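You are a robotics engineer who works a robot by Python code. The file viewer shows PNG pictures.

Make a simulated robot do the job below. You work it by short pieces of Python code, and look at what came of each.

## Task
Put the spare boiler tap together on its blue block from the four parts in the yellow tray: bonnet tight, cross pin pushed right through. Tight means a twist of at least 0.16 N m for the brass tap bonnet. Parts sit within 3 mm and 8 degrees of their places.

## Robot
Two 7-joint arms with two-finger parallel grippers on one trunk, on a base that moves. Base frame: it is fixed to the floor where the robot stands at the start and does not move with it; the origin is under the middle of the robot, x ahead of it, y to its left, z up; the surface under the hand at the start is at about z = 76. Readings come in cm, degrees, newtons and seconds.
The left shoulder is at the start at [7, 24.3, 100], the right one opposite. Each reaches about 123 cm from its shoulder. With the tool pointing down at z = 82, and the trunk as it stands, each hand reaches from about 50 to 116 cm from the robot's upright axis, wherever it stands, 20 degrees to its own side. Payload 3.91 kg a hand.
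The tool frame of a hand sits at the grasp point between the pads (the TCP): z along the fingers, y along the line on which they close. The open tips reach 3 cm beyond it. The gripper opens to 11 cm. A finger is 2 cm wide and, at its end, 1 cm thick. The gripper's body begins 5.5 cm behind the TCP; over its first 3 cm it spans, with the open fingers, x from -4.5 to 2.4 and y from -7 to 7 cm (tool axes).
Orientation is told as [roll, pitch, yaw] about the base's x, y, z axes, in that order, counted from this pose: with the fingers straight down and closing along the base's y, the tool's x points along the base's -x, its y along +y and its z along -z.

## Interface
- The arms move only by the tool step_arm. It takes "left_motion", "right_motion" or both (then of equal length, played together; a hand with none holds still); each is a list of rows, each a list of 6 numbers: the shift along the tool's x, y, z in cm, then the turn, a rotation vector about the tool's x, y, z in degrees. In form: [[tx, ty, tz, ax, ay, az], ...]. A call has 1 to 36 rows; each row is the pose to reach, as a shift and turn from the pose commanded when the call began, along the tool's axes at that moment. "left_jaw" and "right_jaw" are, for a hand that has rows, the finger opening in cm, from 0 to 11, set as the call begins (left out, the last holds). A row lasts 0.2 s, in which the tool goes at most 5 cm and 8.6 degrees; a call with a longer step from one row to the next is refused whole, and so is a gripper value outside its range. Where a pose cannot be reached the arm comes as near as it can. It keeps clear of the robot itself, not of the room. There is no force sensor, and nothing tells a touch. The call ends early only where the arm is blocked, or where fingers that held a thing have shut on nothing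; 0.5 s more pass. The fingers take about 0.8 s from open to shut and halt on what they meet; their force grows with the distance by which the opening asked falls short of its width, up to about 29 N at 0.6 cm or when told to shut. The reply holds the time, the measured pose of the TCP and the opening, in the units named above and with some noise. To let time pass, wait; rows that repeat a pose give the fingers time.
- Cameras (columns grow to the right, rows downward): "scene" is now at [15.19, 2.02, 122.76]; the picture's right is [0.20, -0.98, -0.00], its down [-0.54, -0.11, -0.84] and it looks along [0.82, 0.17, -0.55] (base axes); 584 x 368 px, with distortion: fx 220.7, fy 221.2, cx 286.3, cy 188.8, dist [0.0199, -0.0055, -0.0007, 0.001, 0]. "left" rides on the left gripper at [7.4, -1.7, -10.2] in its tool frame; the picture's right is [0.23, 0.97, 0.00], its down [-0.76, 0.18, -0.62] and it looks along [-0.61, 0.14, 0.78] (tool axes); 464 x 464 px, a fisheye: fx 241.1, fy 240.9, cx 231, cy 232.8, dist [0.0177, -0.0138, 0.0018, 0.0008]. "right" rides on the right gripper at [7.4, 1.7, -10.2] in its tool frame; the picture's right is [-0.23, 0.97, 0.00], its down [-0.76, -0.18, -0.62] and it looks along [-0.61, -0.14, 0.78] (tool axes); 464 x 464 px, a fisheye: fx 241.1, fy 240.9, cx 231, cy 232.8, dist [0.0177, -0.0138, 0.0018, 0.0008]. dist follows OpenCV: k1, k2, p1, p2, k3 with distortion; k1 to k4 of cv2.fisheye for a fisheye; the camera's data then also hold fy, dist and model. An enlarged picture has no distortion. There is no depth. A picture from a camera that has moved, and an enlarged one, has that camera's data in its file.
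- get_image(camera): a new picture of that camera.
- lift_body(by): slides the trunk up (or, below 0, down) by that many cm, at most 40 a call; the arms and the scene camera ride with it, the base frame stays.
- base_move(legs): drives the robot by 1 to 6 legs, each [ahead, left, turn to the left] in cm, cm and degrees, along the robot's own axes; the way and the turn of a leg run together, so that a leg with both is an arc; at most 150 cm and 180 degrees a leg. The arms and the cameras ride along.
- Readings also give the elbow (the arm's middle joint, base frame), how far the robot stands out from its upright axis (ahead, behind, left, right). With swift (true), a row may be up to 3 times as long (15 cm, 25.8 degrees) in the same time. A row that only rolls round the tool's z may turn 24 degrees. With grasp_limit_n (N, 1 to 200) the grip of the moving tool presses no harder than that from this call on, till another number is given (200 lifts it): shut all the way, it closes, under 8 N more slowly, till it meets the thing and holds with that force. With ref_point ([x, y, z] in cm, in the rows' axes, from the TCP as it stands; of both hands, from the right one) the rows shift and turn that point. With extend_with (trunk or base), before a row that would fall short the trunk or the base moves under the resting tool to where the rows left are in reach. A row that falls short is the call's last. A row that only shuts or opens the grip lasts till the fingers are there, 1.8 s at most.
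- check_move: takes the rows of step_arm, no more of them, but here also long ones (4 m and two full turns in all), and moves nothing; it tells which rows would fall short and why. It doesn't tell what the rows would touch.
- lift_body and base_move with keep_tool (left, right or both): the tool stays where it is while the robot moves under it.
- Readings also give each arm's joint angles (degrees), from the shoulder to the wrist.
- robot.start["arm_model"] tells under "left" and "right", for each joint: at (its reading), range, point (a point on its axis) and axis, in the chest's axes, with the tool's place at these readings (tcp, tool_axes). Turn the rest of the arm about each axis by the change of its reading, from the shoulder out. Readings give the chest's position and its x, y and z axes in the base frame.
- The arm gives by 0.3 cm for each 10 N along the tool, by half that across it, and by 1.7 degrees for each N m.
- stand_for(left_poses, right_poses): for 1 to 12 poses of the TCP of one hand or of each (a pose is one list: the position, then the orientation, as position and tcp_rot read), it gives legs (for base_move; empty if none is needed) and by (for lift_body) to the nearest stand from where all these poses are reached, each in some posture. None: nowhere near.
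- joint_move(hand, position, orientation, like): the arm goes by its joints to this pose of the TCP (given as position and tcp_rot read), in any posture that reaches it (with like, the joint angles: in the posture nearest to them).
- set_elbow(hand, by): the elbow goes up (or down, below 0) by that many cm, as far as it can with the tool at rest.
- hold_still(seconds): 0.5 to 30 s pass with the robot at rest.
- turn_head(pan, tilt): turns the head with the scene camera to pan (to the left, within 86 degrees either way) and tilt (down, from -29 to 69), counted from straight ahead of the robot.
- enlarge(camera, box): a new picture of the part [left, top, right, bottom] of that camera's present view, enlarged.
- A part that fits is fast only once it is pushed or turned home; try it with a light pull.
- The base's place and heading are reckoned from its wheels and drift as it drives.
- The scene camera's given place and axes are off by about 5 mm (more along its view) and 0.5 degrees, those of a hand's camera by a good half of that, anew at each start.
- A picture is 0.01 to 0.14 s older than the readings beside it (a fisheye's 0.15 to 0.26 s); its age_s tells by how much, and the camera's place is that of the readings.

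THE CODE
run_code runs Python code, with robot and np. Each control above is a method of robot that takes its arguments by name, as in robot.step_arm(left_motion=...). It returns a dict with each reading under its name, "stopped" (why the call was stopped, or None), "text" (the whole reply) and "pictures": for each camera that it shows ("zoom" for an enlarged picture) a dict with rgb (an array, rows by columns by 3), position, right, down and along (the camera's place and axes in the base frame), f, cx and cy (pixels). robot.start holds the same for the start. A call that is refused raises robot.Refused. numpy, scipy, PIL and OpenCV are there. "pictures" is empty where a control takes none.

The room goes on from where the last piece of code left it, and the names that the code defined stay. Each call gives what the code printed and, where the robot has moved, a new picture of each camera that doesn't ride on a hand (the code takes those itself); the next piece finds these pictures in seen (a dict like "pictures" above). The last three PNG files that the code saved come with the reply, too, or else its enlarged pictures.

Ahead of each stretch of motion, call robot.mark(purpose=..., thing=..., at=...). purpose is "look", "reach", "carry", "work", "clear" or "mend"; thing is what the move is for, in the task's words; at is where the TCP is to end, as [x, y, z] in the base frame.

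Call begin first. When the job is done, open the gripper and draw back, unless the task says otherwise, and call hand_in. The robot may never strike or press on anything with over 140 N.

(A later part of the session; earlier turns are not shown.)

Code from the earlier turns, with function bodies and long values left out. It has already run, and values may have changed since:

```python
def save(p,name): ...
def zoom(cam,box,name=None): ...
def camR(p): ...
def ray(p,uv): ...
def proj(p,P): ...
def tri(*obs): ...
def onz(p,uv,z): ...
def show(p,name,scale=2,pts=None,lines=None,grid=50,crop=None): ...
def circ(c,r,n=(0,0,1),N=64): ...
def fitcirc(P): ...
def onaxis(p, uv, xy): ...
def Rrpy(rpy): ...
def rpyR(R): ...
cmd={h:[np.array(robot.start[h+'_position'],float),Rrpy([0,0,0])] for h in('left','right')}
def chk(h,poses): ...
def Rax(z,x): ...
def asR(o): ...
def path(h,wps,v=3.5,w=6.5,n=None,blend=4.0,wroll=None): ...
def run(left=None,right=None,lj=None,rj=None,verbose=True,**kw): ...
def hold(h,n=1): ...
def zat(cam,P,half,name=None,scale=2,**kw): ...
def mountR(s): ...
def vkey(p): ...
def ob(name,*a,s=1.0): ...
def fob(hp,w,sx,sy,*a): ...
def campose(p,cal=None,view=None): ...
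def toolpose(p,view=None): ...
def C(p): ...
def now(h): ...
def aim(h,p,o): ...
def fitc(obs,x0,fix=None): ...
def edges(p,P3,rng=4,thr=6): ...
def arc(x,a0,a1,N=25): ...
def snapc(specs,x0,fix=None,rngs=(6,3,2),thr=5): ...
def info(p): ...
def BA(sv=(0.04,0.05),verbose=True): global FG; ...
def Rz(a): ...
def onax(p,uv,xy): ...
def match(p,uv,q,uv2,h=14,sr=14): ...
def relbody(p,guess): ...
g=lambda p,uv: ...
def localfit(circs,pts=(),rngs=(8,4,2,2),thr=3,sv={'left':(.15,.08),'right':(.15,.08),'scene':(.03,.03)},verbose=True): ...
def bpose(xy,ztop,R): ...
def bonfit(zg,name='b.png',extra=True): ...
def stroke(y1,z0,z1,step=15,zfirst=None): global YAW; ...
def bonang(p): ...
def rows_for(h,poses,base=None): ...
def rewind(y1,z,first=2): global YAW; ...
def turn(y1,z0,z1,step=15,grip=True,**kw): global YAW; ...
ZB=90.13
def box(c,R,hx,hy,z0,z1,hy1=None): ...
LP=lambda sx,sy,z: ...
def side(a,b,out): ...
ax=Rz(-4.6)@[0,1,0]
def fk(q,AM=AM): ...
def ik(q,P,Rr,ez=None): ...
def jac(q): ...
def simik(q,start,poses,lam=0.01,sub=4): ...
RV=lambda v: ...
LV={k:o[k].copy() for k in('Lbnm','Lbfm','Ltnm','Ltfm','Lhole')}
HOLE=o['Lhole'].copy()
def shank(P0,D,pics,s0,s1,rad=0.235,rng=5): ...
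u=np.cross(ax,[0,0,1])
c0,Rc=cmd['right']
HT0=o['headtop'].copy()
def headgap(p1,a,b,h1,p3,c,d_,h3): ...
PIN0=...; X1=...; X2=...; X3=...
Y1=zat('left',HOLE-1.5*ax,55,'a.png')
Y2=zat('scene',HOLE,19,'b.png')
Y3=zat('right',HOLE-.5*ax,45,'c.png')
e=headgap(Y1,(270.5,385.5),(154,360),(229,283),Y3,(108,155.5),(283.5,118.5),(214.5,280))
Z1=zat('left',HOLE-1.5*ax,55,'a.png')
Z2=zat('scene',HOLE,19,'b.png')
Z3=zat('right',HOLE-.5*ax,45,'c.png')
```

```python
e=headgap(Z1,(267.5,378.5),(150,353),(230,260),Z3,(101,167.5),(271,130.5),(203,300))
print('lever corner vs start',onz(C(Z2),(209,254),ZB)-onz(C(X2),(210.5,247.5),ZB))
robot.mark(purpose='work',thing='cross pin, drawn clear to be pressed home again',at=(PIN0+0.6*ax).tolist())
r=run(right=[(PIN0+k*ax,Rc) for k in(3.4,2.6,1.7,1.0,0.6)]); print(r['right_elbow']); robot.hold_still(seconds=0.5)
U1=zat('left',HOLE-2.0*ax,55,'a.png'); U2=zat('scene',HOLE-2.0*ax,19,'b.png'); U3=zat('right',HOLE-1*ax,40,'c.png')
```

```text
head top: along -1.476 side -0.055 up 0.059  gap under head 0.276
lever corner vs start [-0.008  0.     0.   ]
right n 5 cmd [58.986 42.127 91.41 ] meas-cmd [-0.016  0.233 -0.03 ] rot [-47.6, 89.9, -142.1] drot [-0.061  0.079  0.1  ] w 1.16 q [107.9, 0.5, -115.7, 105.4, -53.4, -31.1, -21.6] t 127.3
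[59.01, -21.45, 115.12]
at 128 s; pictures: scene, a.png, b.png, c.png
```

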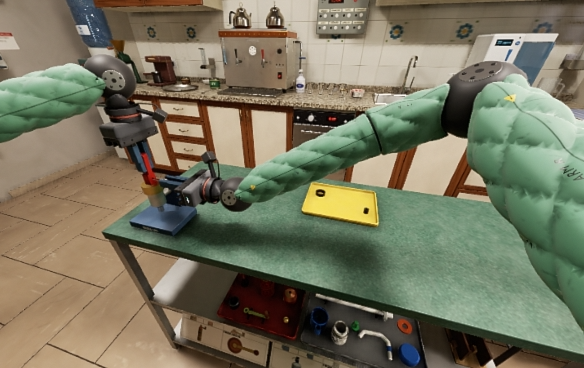

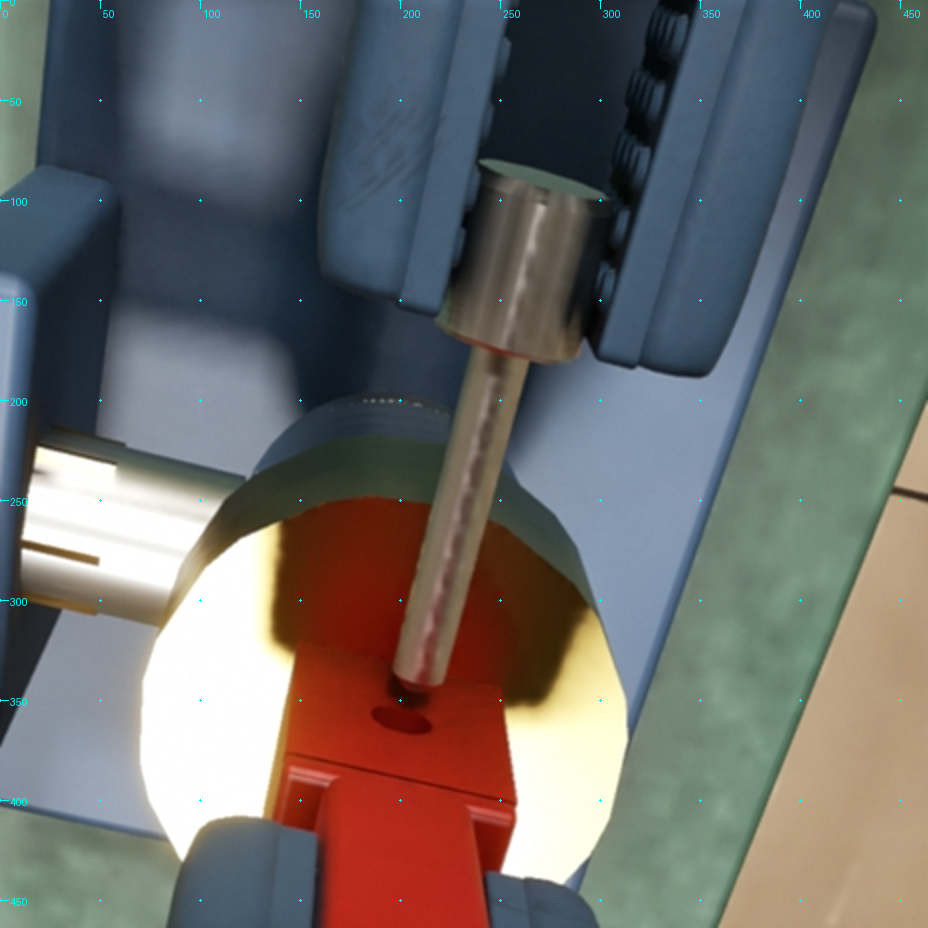

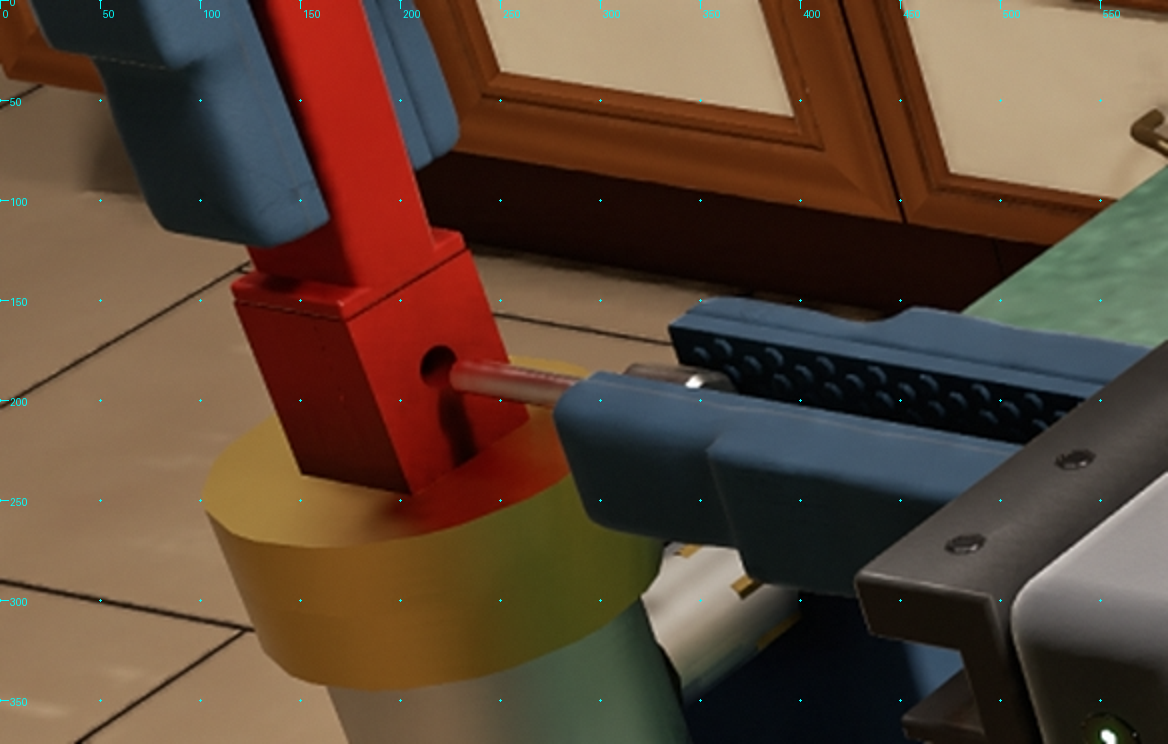

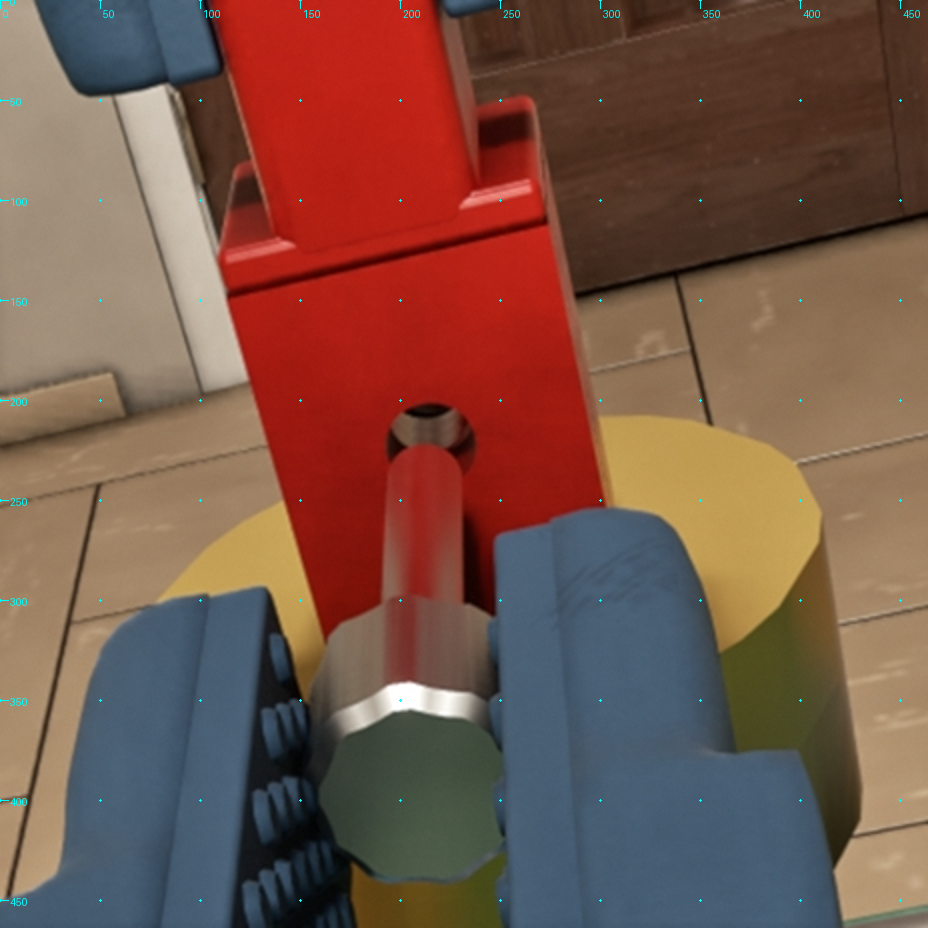

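```python
PIN0=PIN0+0.015*u
robot.mark(purpose='work',thing='cross pin, pushed through and pressed home',at=(PIN0+4.07*ax).tolist())
r=run(right=[(PIN0+k*ax,Rc) for k in(0.85,1.15,1.5,1.9,2.4,2.9,3.4,3.9,4.3,4.7,5.0)]); print(r['right_elbow']); robot.hold_still(seconds=0.5)
Y1=zat('left',HOLE-1.5*ax,55,'a.png'); Y2=zat('scene',HOLE,19,'b.png'); Y3=zat('right',HOLE-.5*ax,45,'c.png')
```

```text
right n 11 cmd [59.354 46.512 91.41 ] meas-cmd [-0.074 -0.372 -0.11 ] rot [-104.5, 89.9, 161.0] drot [0.033 0.095 0.1  ] w 1.16 q [107.0, -3.0, -114.7, 101.2, -52.7, -30.0, -21.3] t 130.1
[58.94, -18.29, 114.2]
at 131 s; pictures: scene, a.png, b.png, c.png
```

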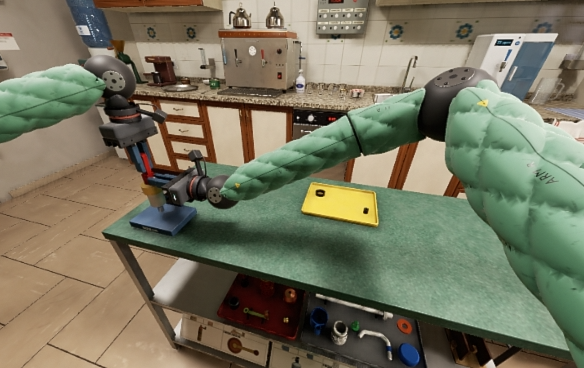

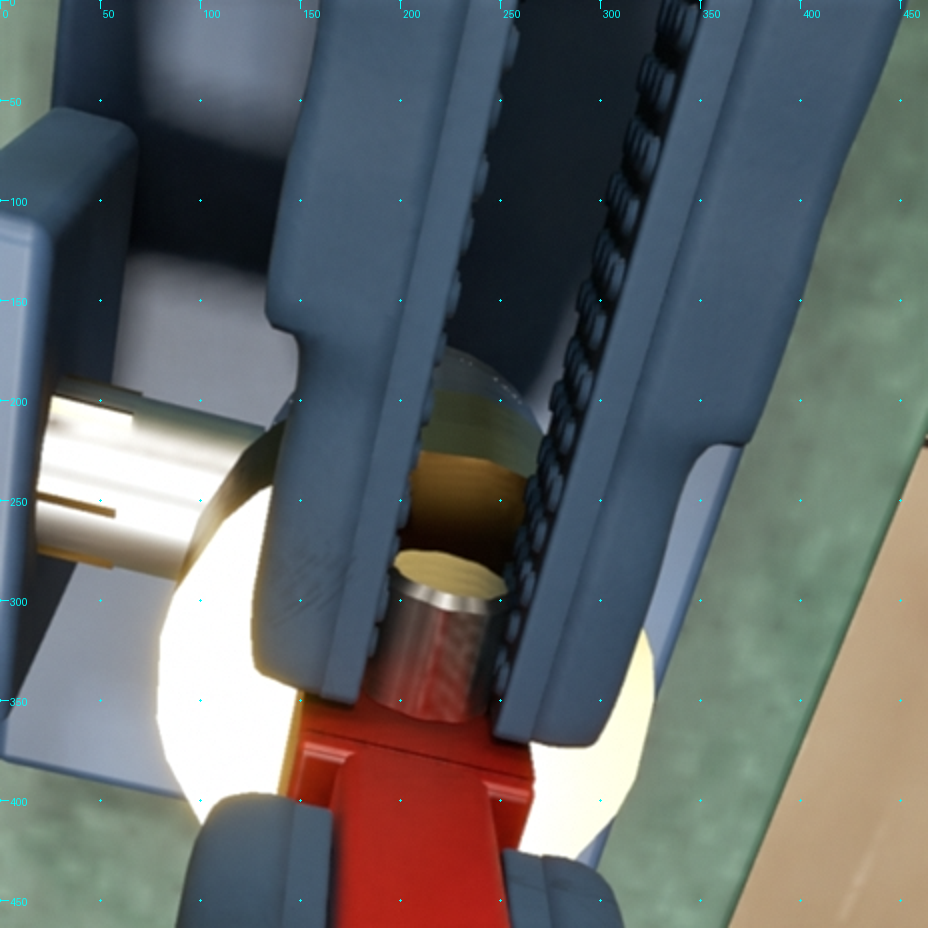

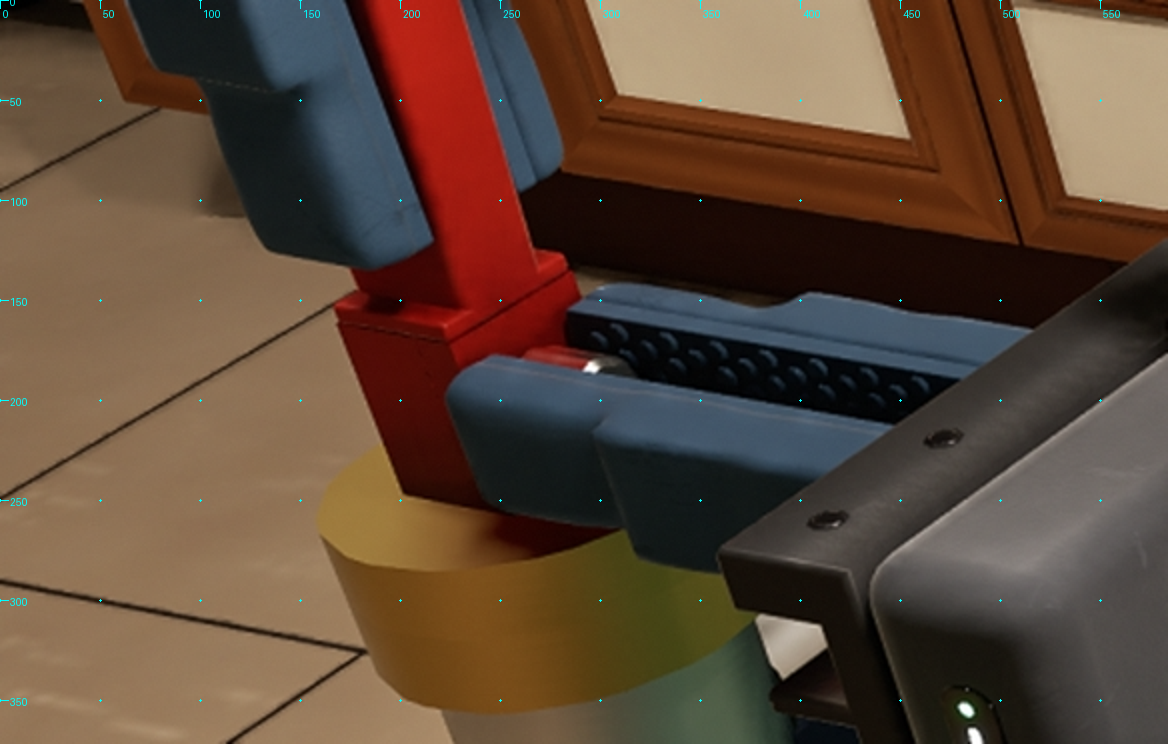

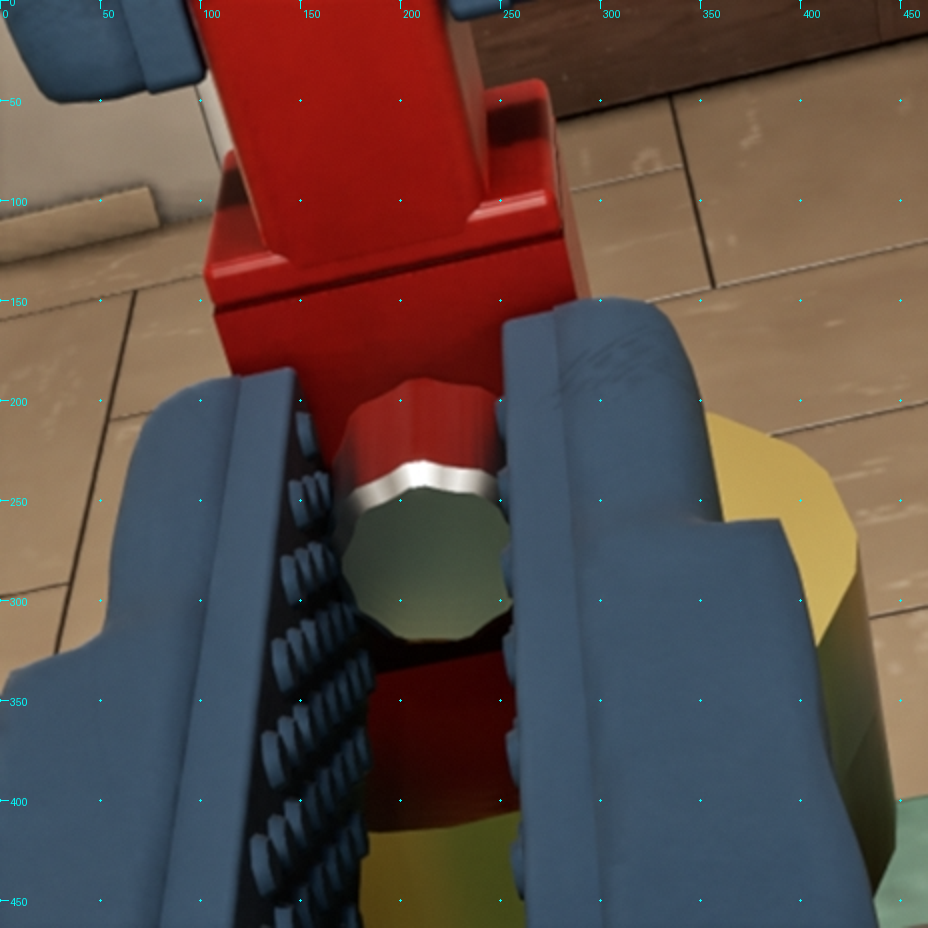

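```python
e=headgap(Y1,(266.5,390),(150,364.5),(224.5,287),Y3,(107,157),(282,118.5),(214.5,282))
robot.mark(purpose='work',thing='cross pin, tried with a light pull',at=(PIN0+3.95*ax).tolist())
r=run(right=[(PIN0+k*ax,Rc) for k in(4.6,4.25,4.05,3.95)]); robot.hold_still(seconds=0.5)
Z1=zat('left',HOLE-.8*ax,32,'a.png'); Z2=zat('scene',HOLE,19,'b.png'); Z3=zat('right',HOLE-.5*ax,45,'c.png')
```

```text
head top: along -1.18 side -0.033 up 0.034  gap under head -0.02
right n 4 cmd [59.27  45.465 91.41 ] meas-cmd [-0.11   0.315 -0.15 ] rot [-40.4, 89.9, -135.1] drot [-0.071  0.071 -0.1  ] w 1.16 q [107.0, -2.5, -114.7, 101.7, -52.6, -30.0, -21.7] t 131.6
at 132 s; pictures: scene, a.png, b.png, c.png
```

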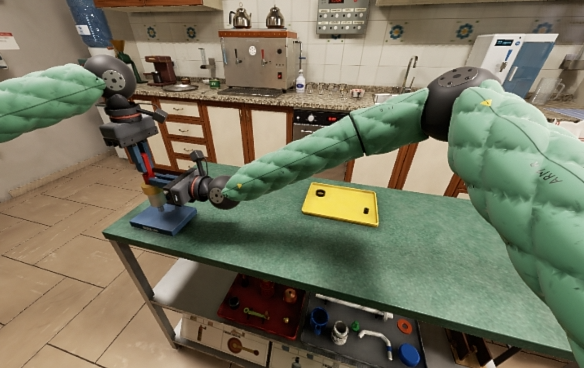

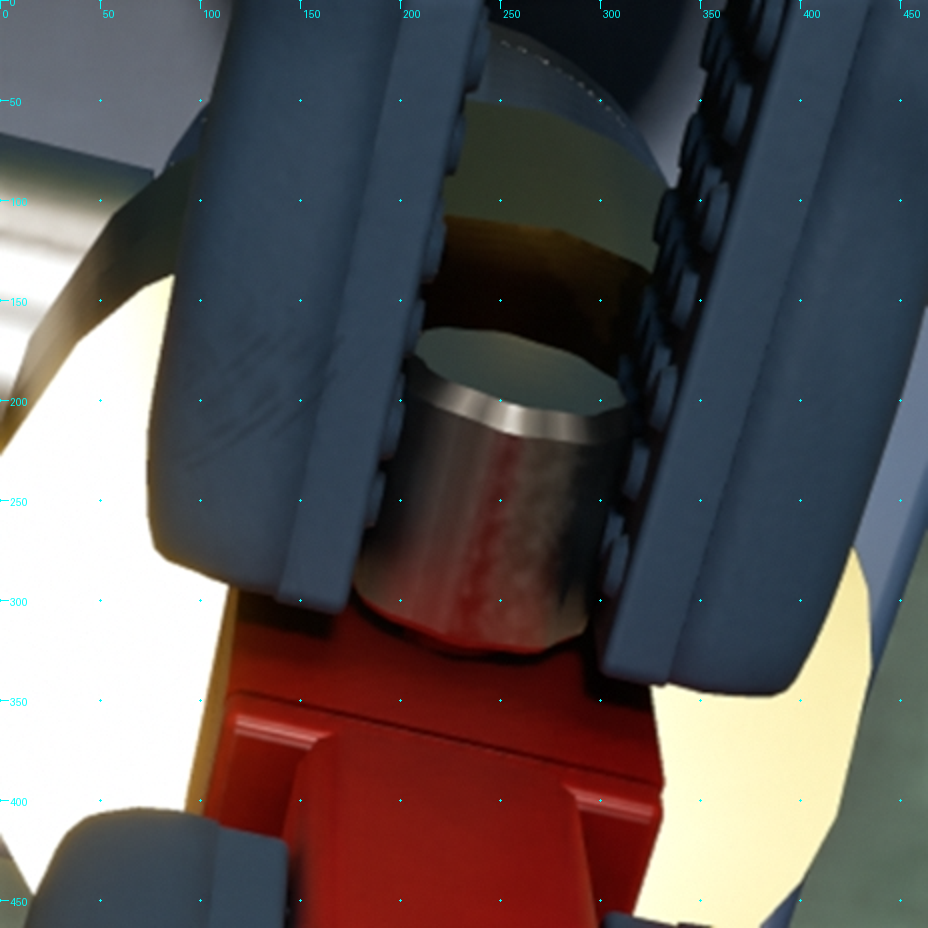

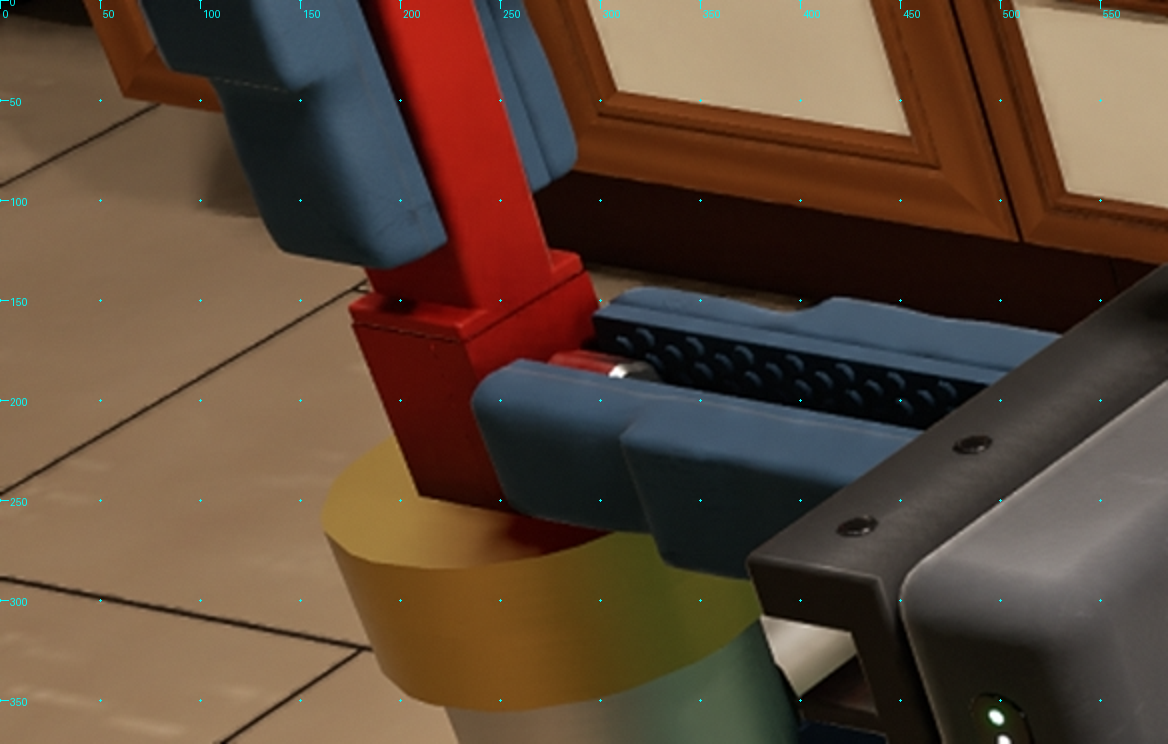

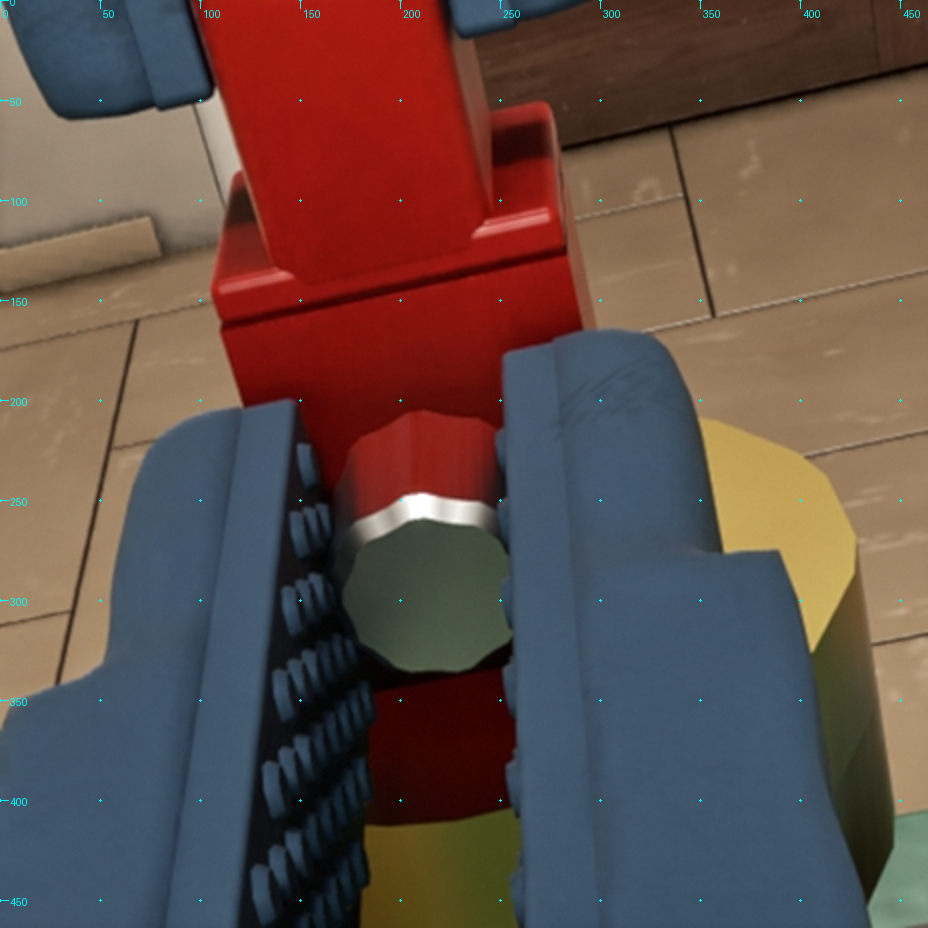

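```python
e=headgap(Z1,(332,392),(114,344),(260.5,186),Z3,(110.5,164),(284,126.5),(214.5,297))
robot.mark(purpose='work',thing='cross pin, pushed home',at=(PIN0+4.15*ax).tolist())
r=run(right=[(PIN0+k*ax-[0,0,0.03],Rc) for k in(4.1,4.2)]); robot.hold_still(seconds=0.5)
Z1=zat('left',HOLE-.8*ax,32,'a.png')
robot.mark(purpose='clear',thing='cross pin',at=cmd['right'][0].tolist())
r=run(right=hold('right',1),rj=3.2); robot.hold_still(seconds=0.5)
Z2=zat('left',HOLE-.8*ax,32,'b.png'); Z3=zat('right',HOLE-.5*ax,45,'c.png')
```

```text
head top: along -1.327 side -0.063 up 0.0  gap under head 0.127
right n 2 cmd [59.29  45.714 91.38 ] meas-cmd [-0.07   0.186  0.08 ] rot [-37.5, 89.9, -132.0] drot [-0.074  0.067  0.1  ] w 1.16 q [107.4, -2.8, -114.9, 101.5, -52.7, -30.3, -21.2] t 132.8
right n 1 cmd [59.29  45.714 91.38 ] meas-cmd [-0.06   0.206  0.11 ] rot [-39.1, 89.8, -133.6] drot [-0.145  0.138  0.1  ] w 3.23 q [107.4, -2.9, -114.9, 101.5, -52.6, -30.2, -21.1] t 134.0
at 135 s; pictures: scene, a.png, b.png, c.png
```

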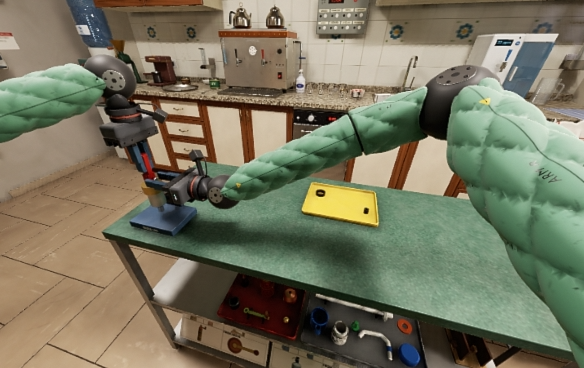

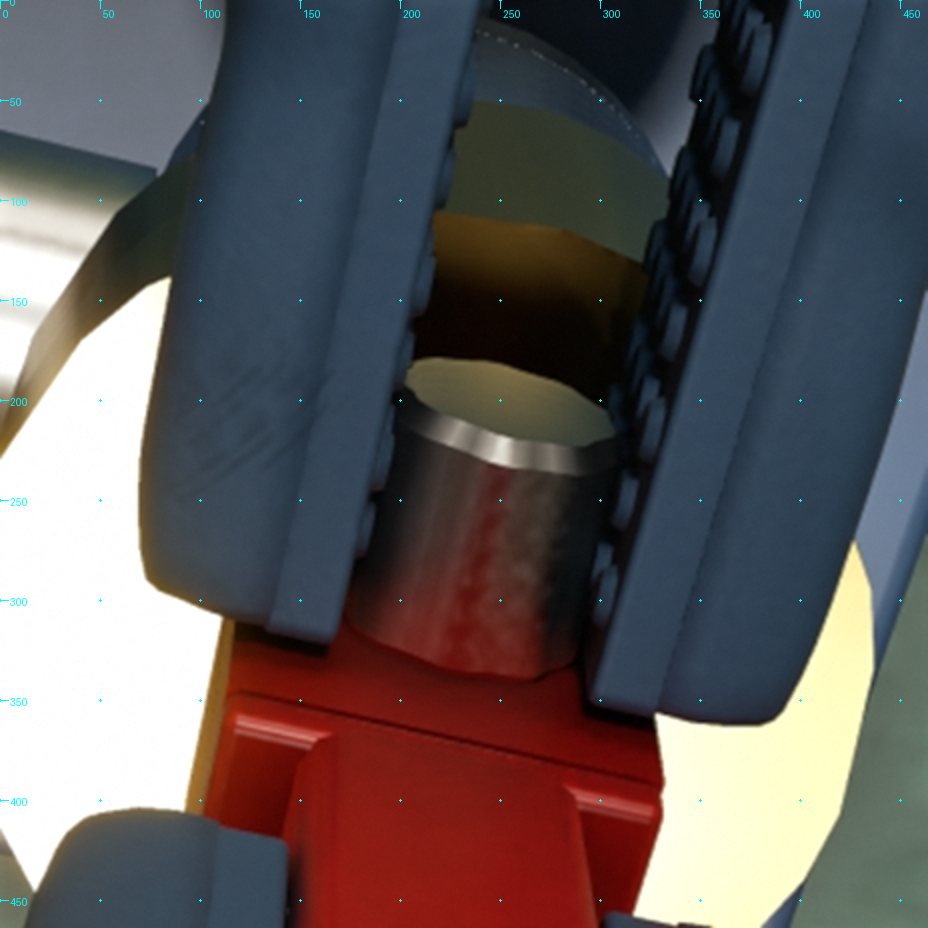

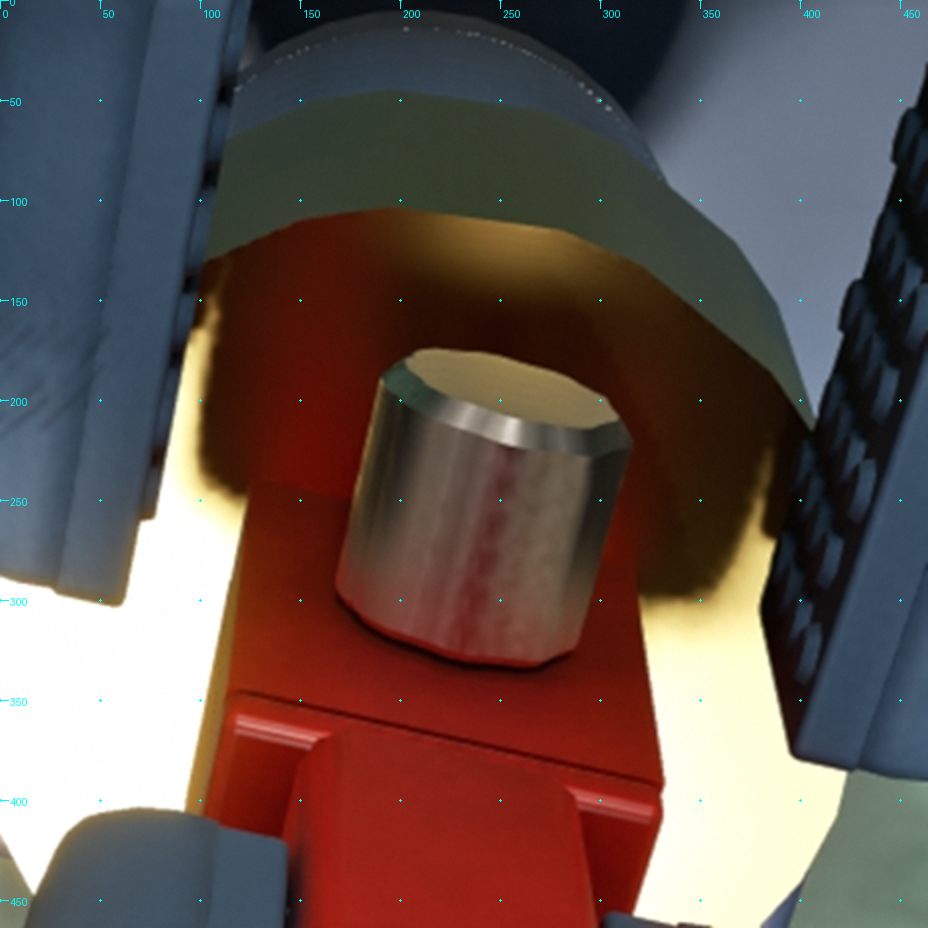

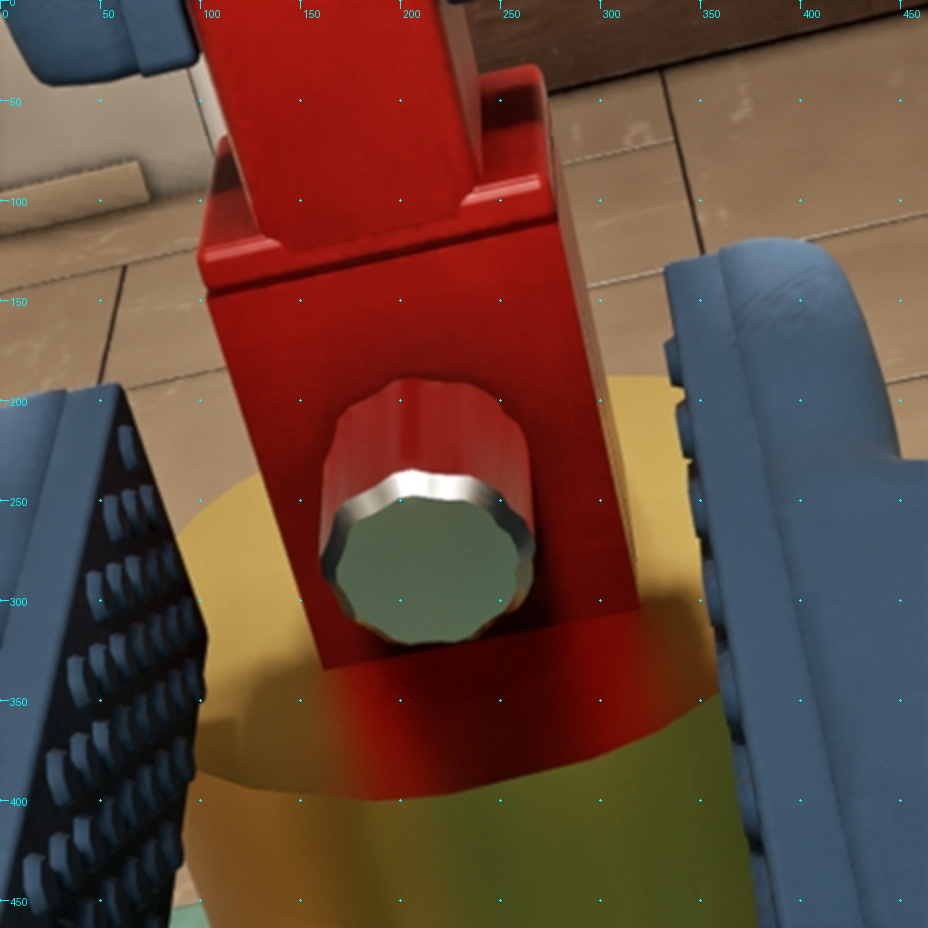

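```python
e=headgap(Z2,(332,392),(114,344),(255.5,194),Z3,(103.5,147.5),(279.5,110),(213.5,285))
robot.mark(purpose='clear',thing='red lever',at=cmd['left'][0].tolist())
r=run(left=hold('left',1),lj=5.0); robot.hold_still(seconds=1.5)
Z4=zat('left',HOLE-.8*ax,32,'a.png'); Z5=zat('right',HOLE-.5*ax,45,'b.png'); Z6=zat('scene',HOLE+[0,0,1],19,'c.png')
```

```text
head top: along -1.205 side -0.042 up -0.114  gap under head 0.005
left n 1 cmd [59.651 50.028 97.23 ] meas-cmd [ 0.049 -0.068 -0.28 ] rot [-0.1, 0.1, 85.2] drot [-0.116 -0.191 -0.1  ] w 5.02 q [109.0, 80.5, -91.1, 118.2, 100.9, -103.8, 124.1] t 135.3
at 137 s; pictures: scene, a.png, b.png, c.png
```

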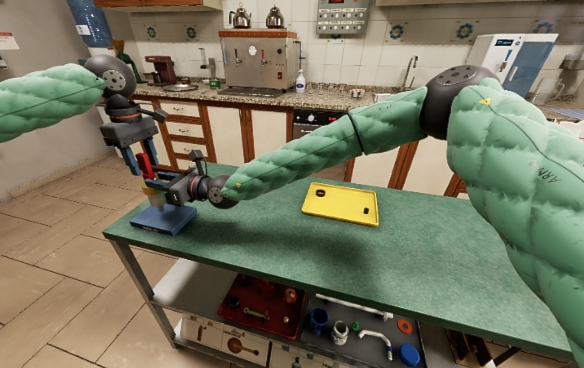

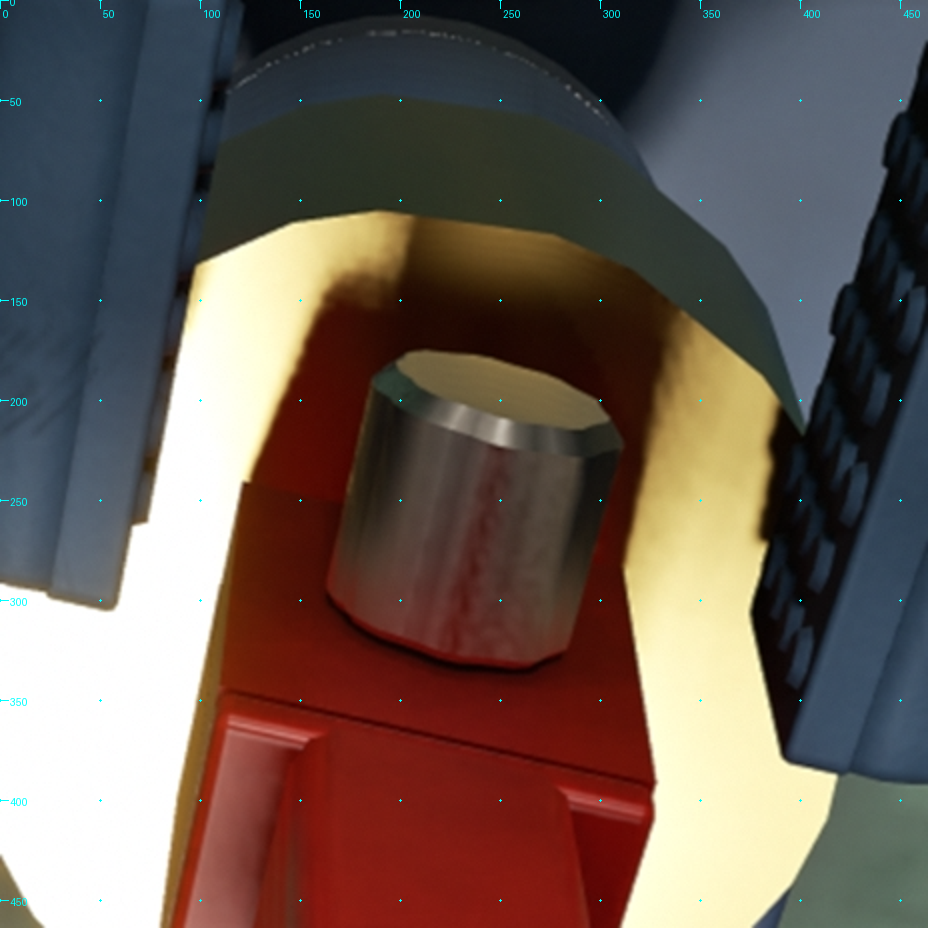

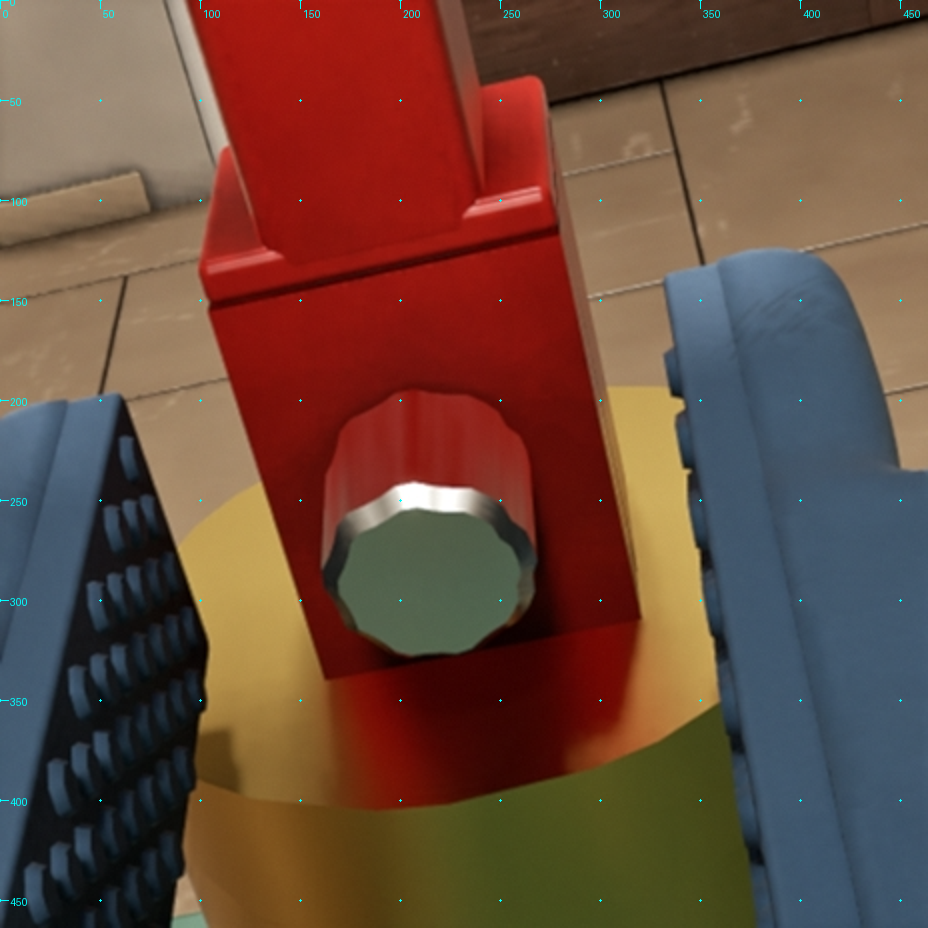

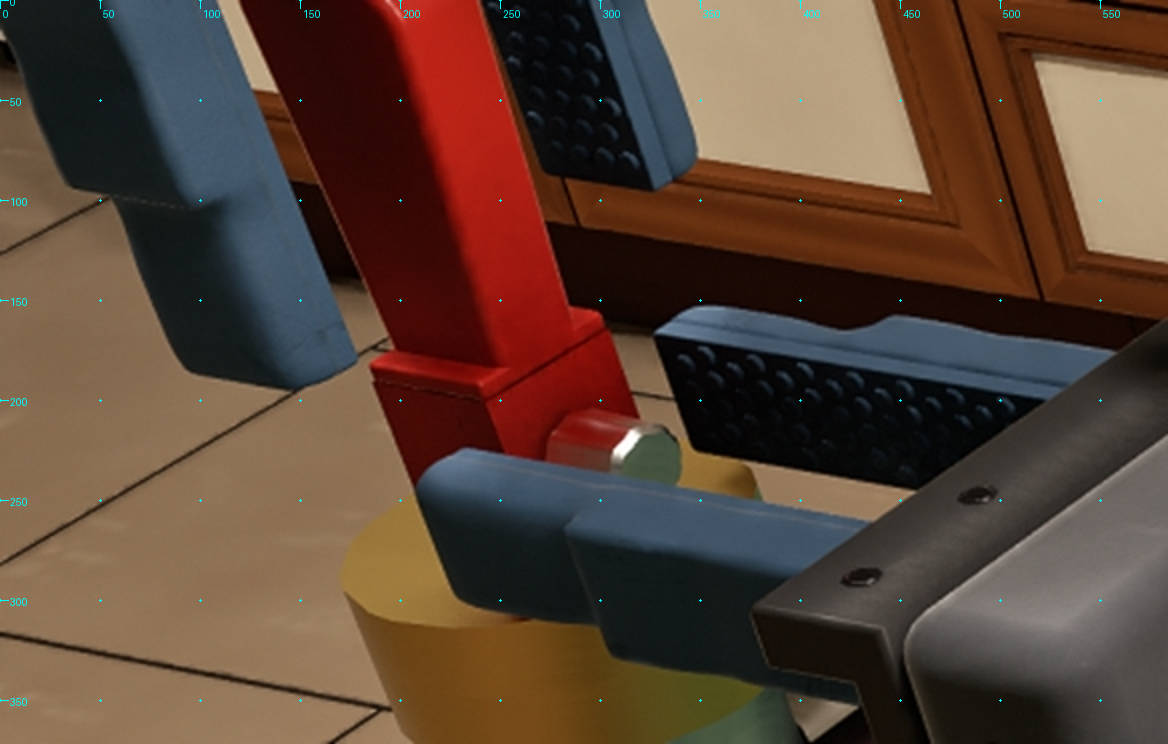

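```python
cl,Rl_=cmd['left']; cr,Rr_=cmd['right']
pl=path('left',[(cl+[0,0,8.5],Rl_),(cl+[2,13,9],Rl_)],v=3,blend=2.0)
pr=path('right',[(cr-5*ax+[0,0,0.2],Rr_),(cr-15*ax+[0,0,1.5],Rr_)],n=len(pl))
o2=simik(r['right_joint angles'],tuple(cmd['right']),pr,sub=2); ez=[round(float(e[2]),1) for q,e in o2]; print(ez); assert min(ez)>105
ck=robot.check_move(left_motion=rows_for('left',pl),right_motion=rows_for('right',pr))['text']; print(ck); assert 'every row' in ck
robot.mark(purpose='clear',thing='assembled boiler tap',at=pl[-1][0].tolist())
r=run(left=pl,right=pr,lj=8,rj=6); print(r['right_elbow'],r['left_elbow']); robot.hold_still(seconds=1.0)
F1=zat('scene',HOLE+[0,1,-3],36,'a.png',grid=0); F2=zat('left',HOLE+ax,36,'b.png'); F3=zat('scene',HOLE,19,'c.png')
```

```text
[114.7, 115.0, 115.3, 115.6, 116.0, 116.3, 116.5, 116.7, 116.9, 116.9]
every row is in reach
left n 10 cmd [ 61.651  63.028 106.23 ] meas-cmd [-0.101  0.092 -0.14 ] rot [0.0, 0.2, 85.2] drot [-0.208 -0.083 -0.1  ] w 8.03 q [112.6, 81.5, -86.4, 102.8, 99.4, -114.1, 108.6] t 139.2
right n 10 cmd [58.087 30.763 92.88 ] meas-cmd [-0.007  0.257 -0.1  ] rot [168.4, 90.0, 73.8] drot [-0.  0. -0.] w 5.95 q [109.9, 12.5, -117.4, 116.9, -57.5, -31.2, -21.4] t 139.2
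[57.84, -32.5, 116.4] [17.74, 77.31, 104.74]
at 140 s; pictures: scene, a.png, b.png, c.png
```

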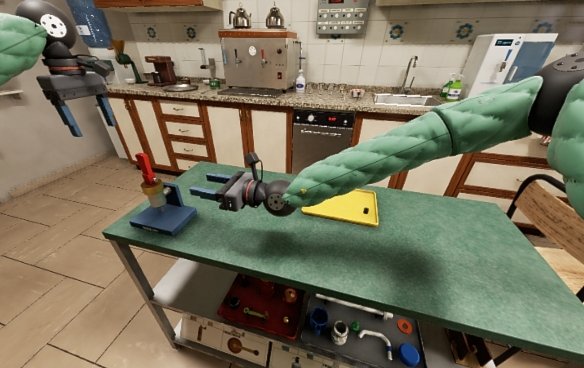

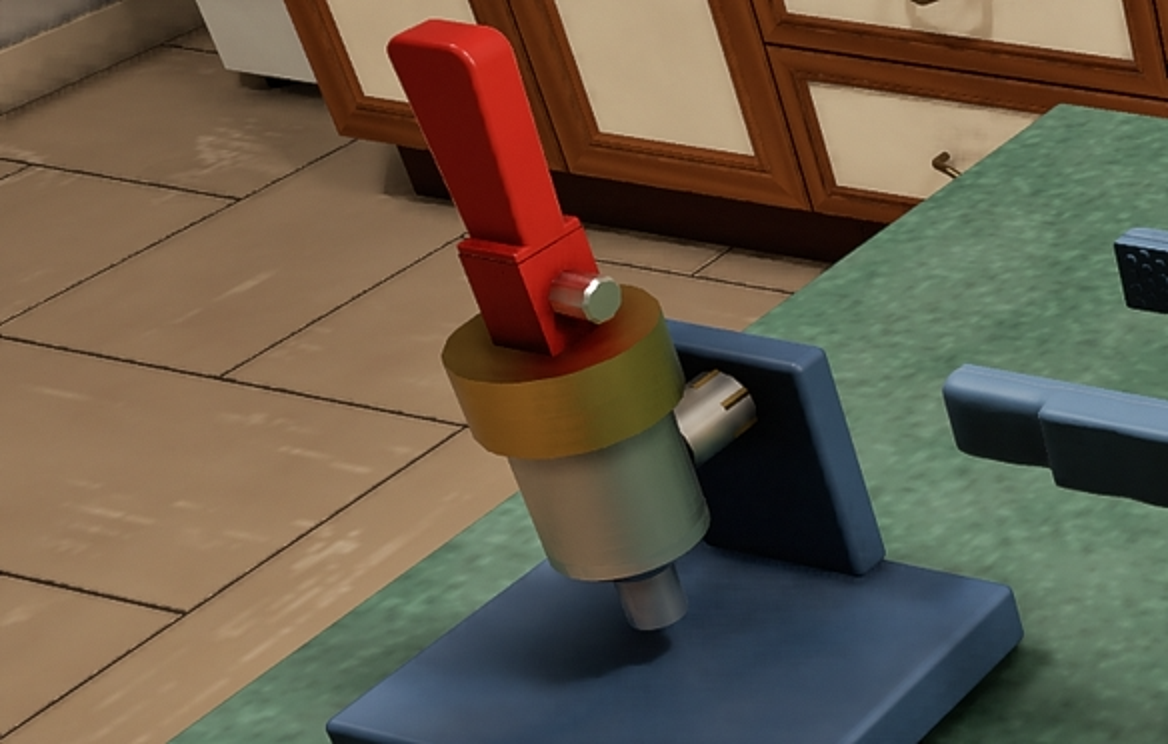

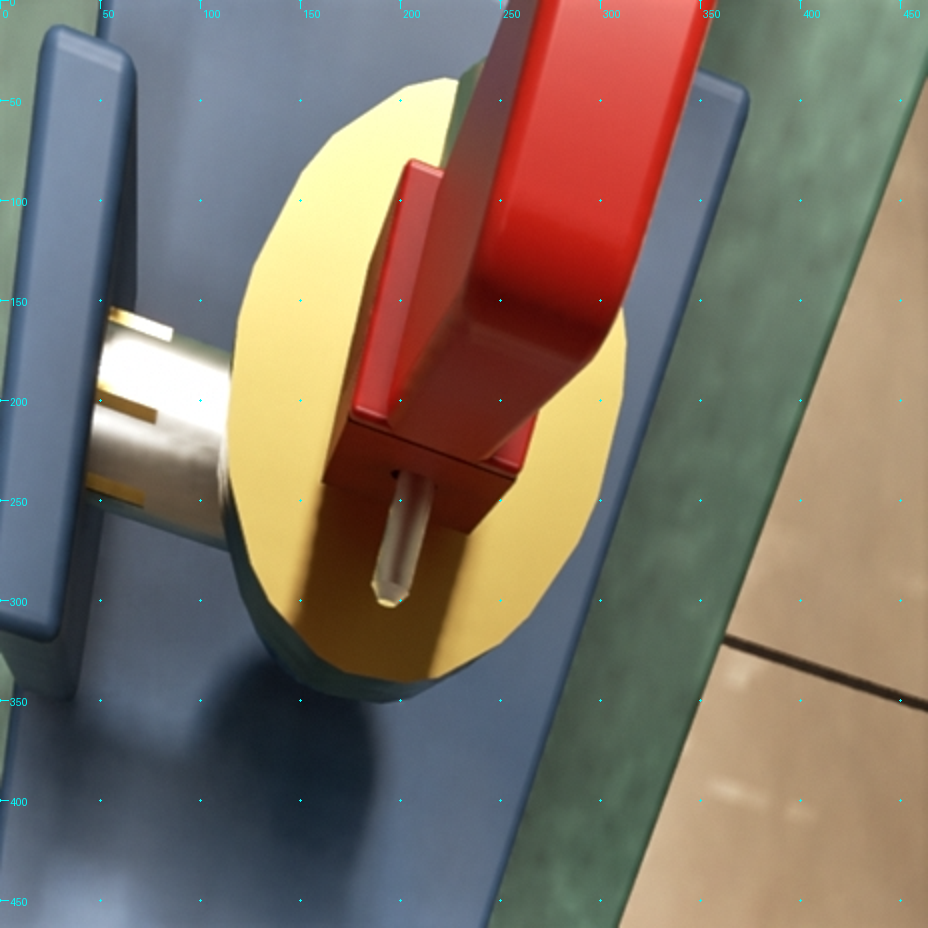

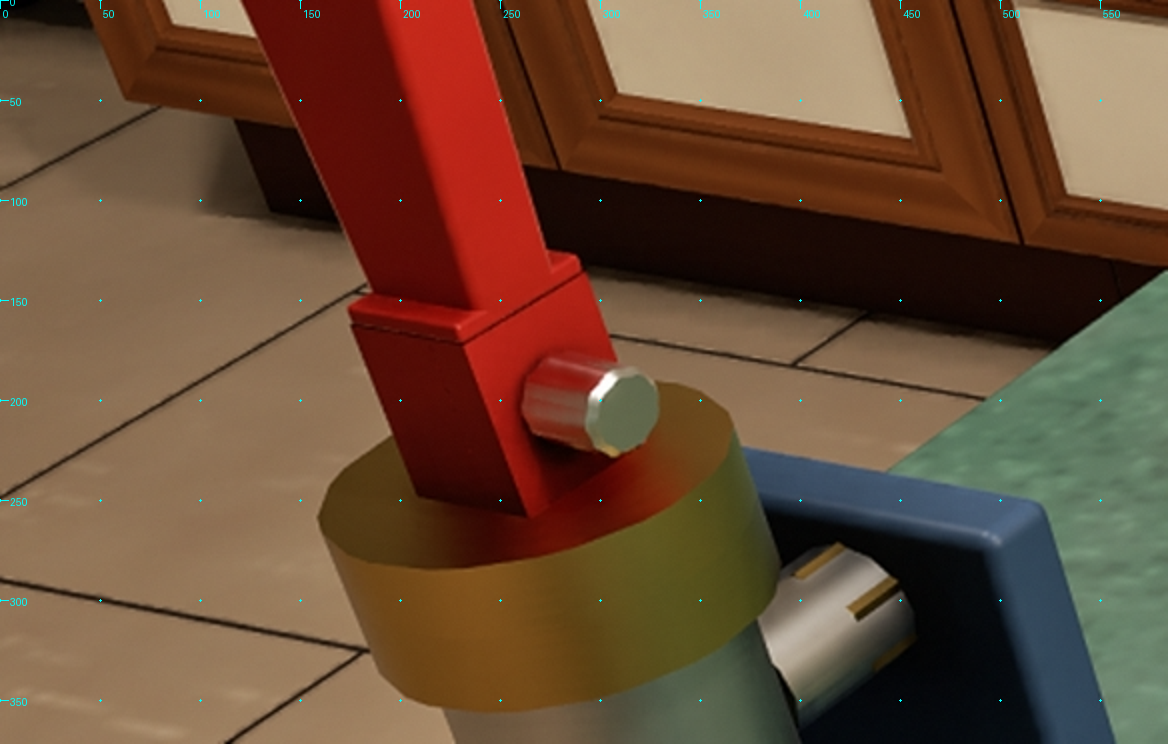

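Request:
hand_in()

```text
Handed in.
```

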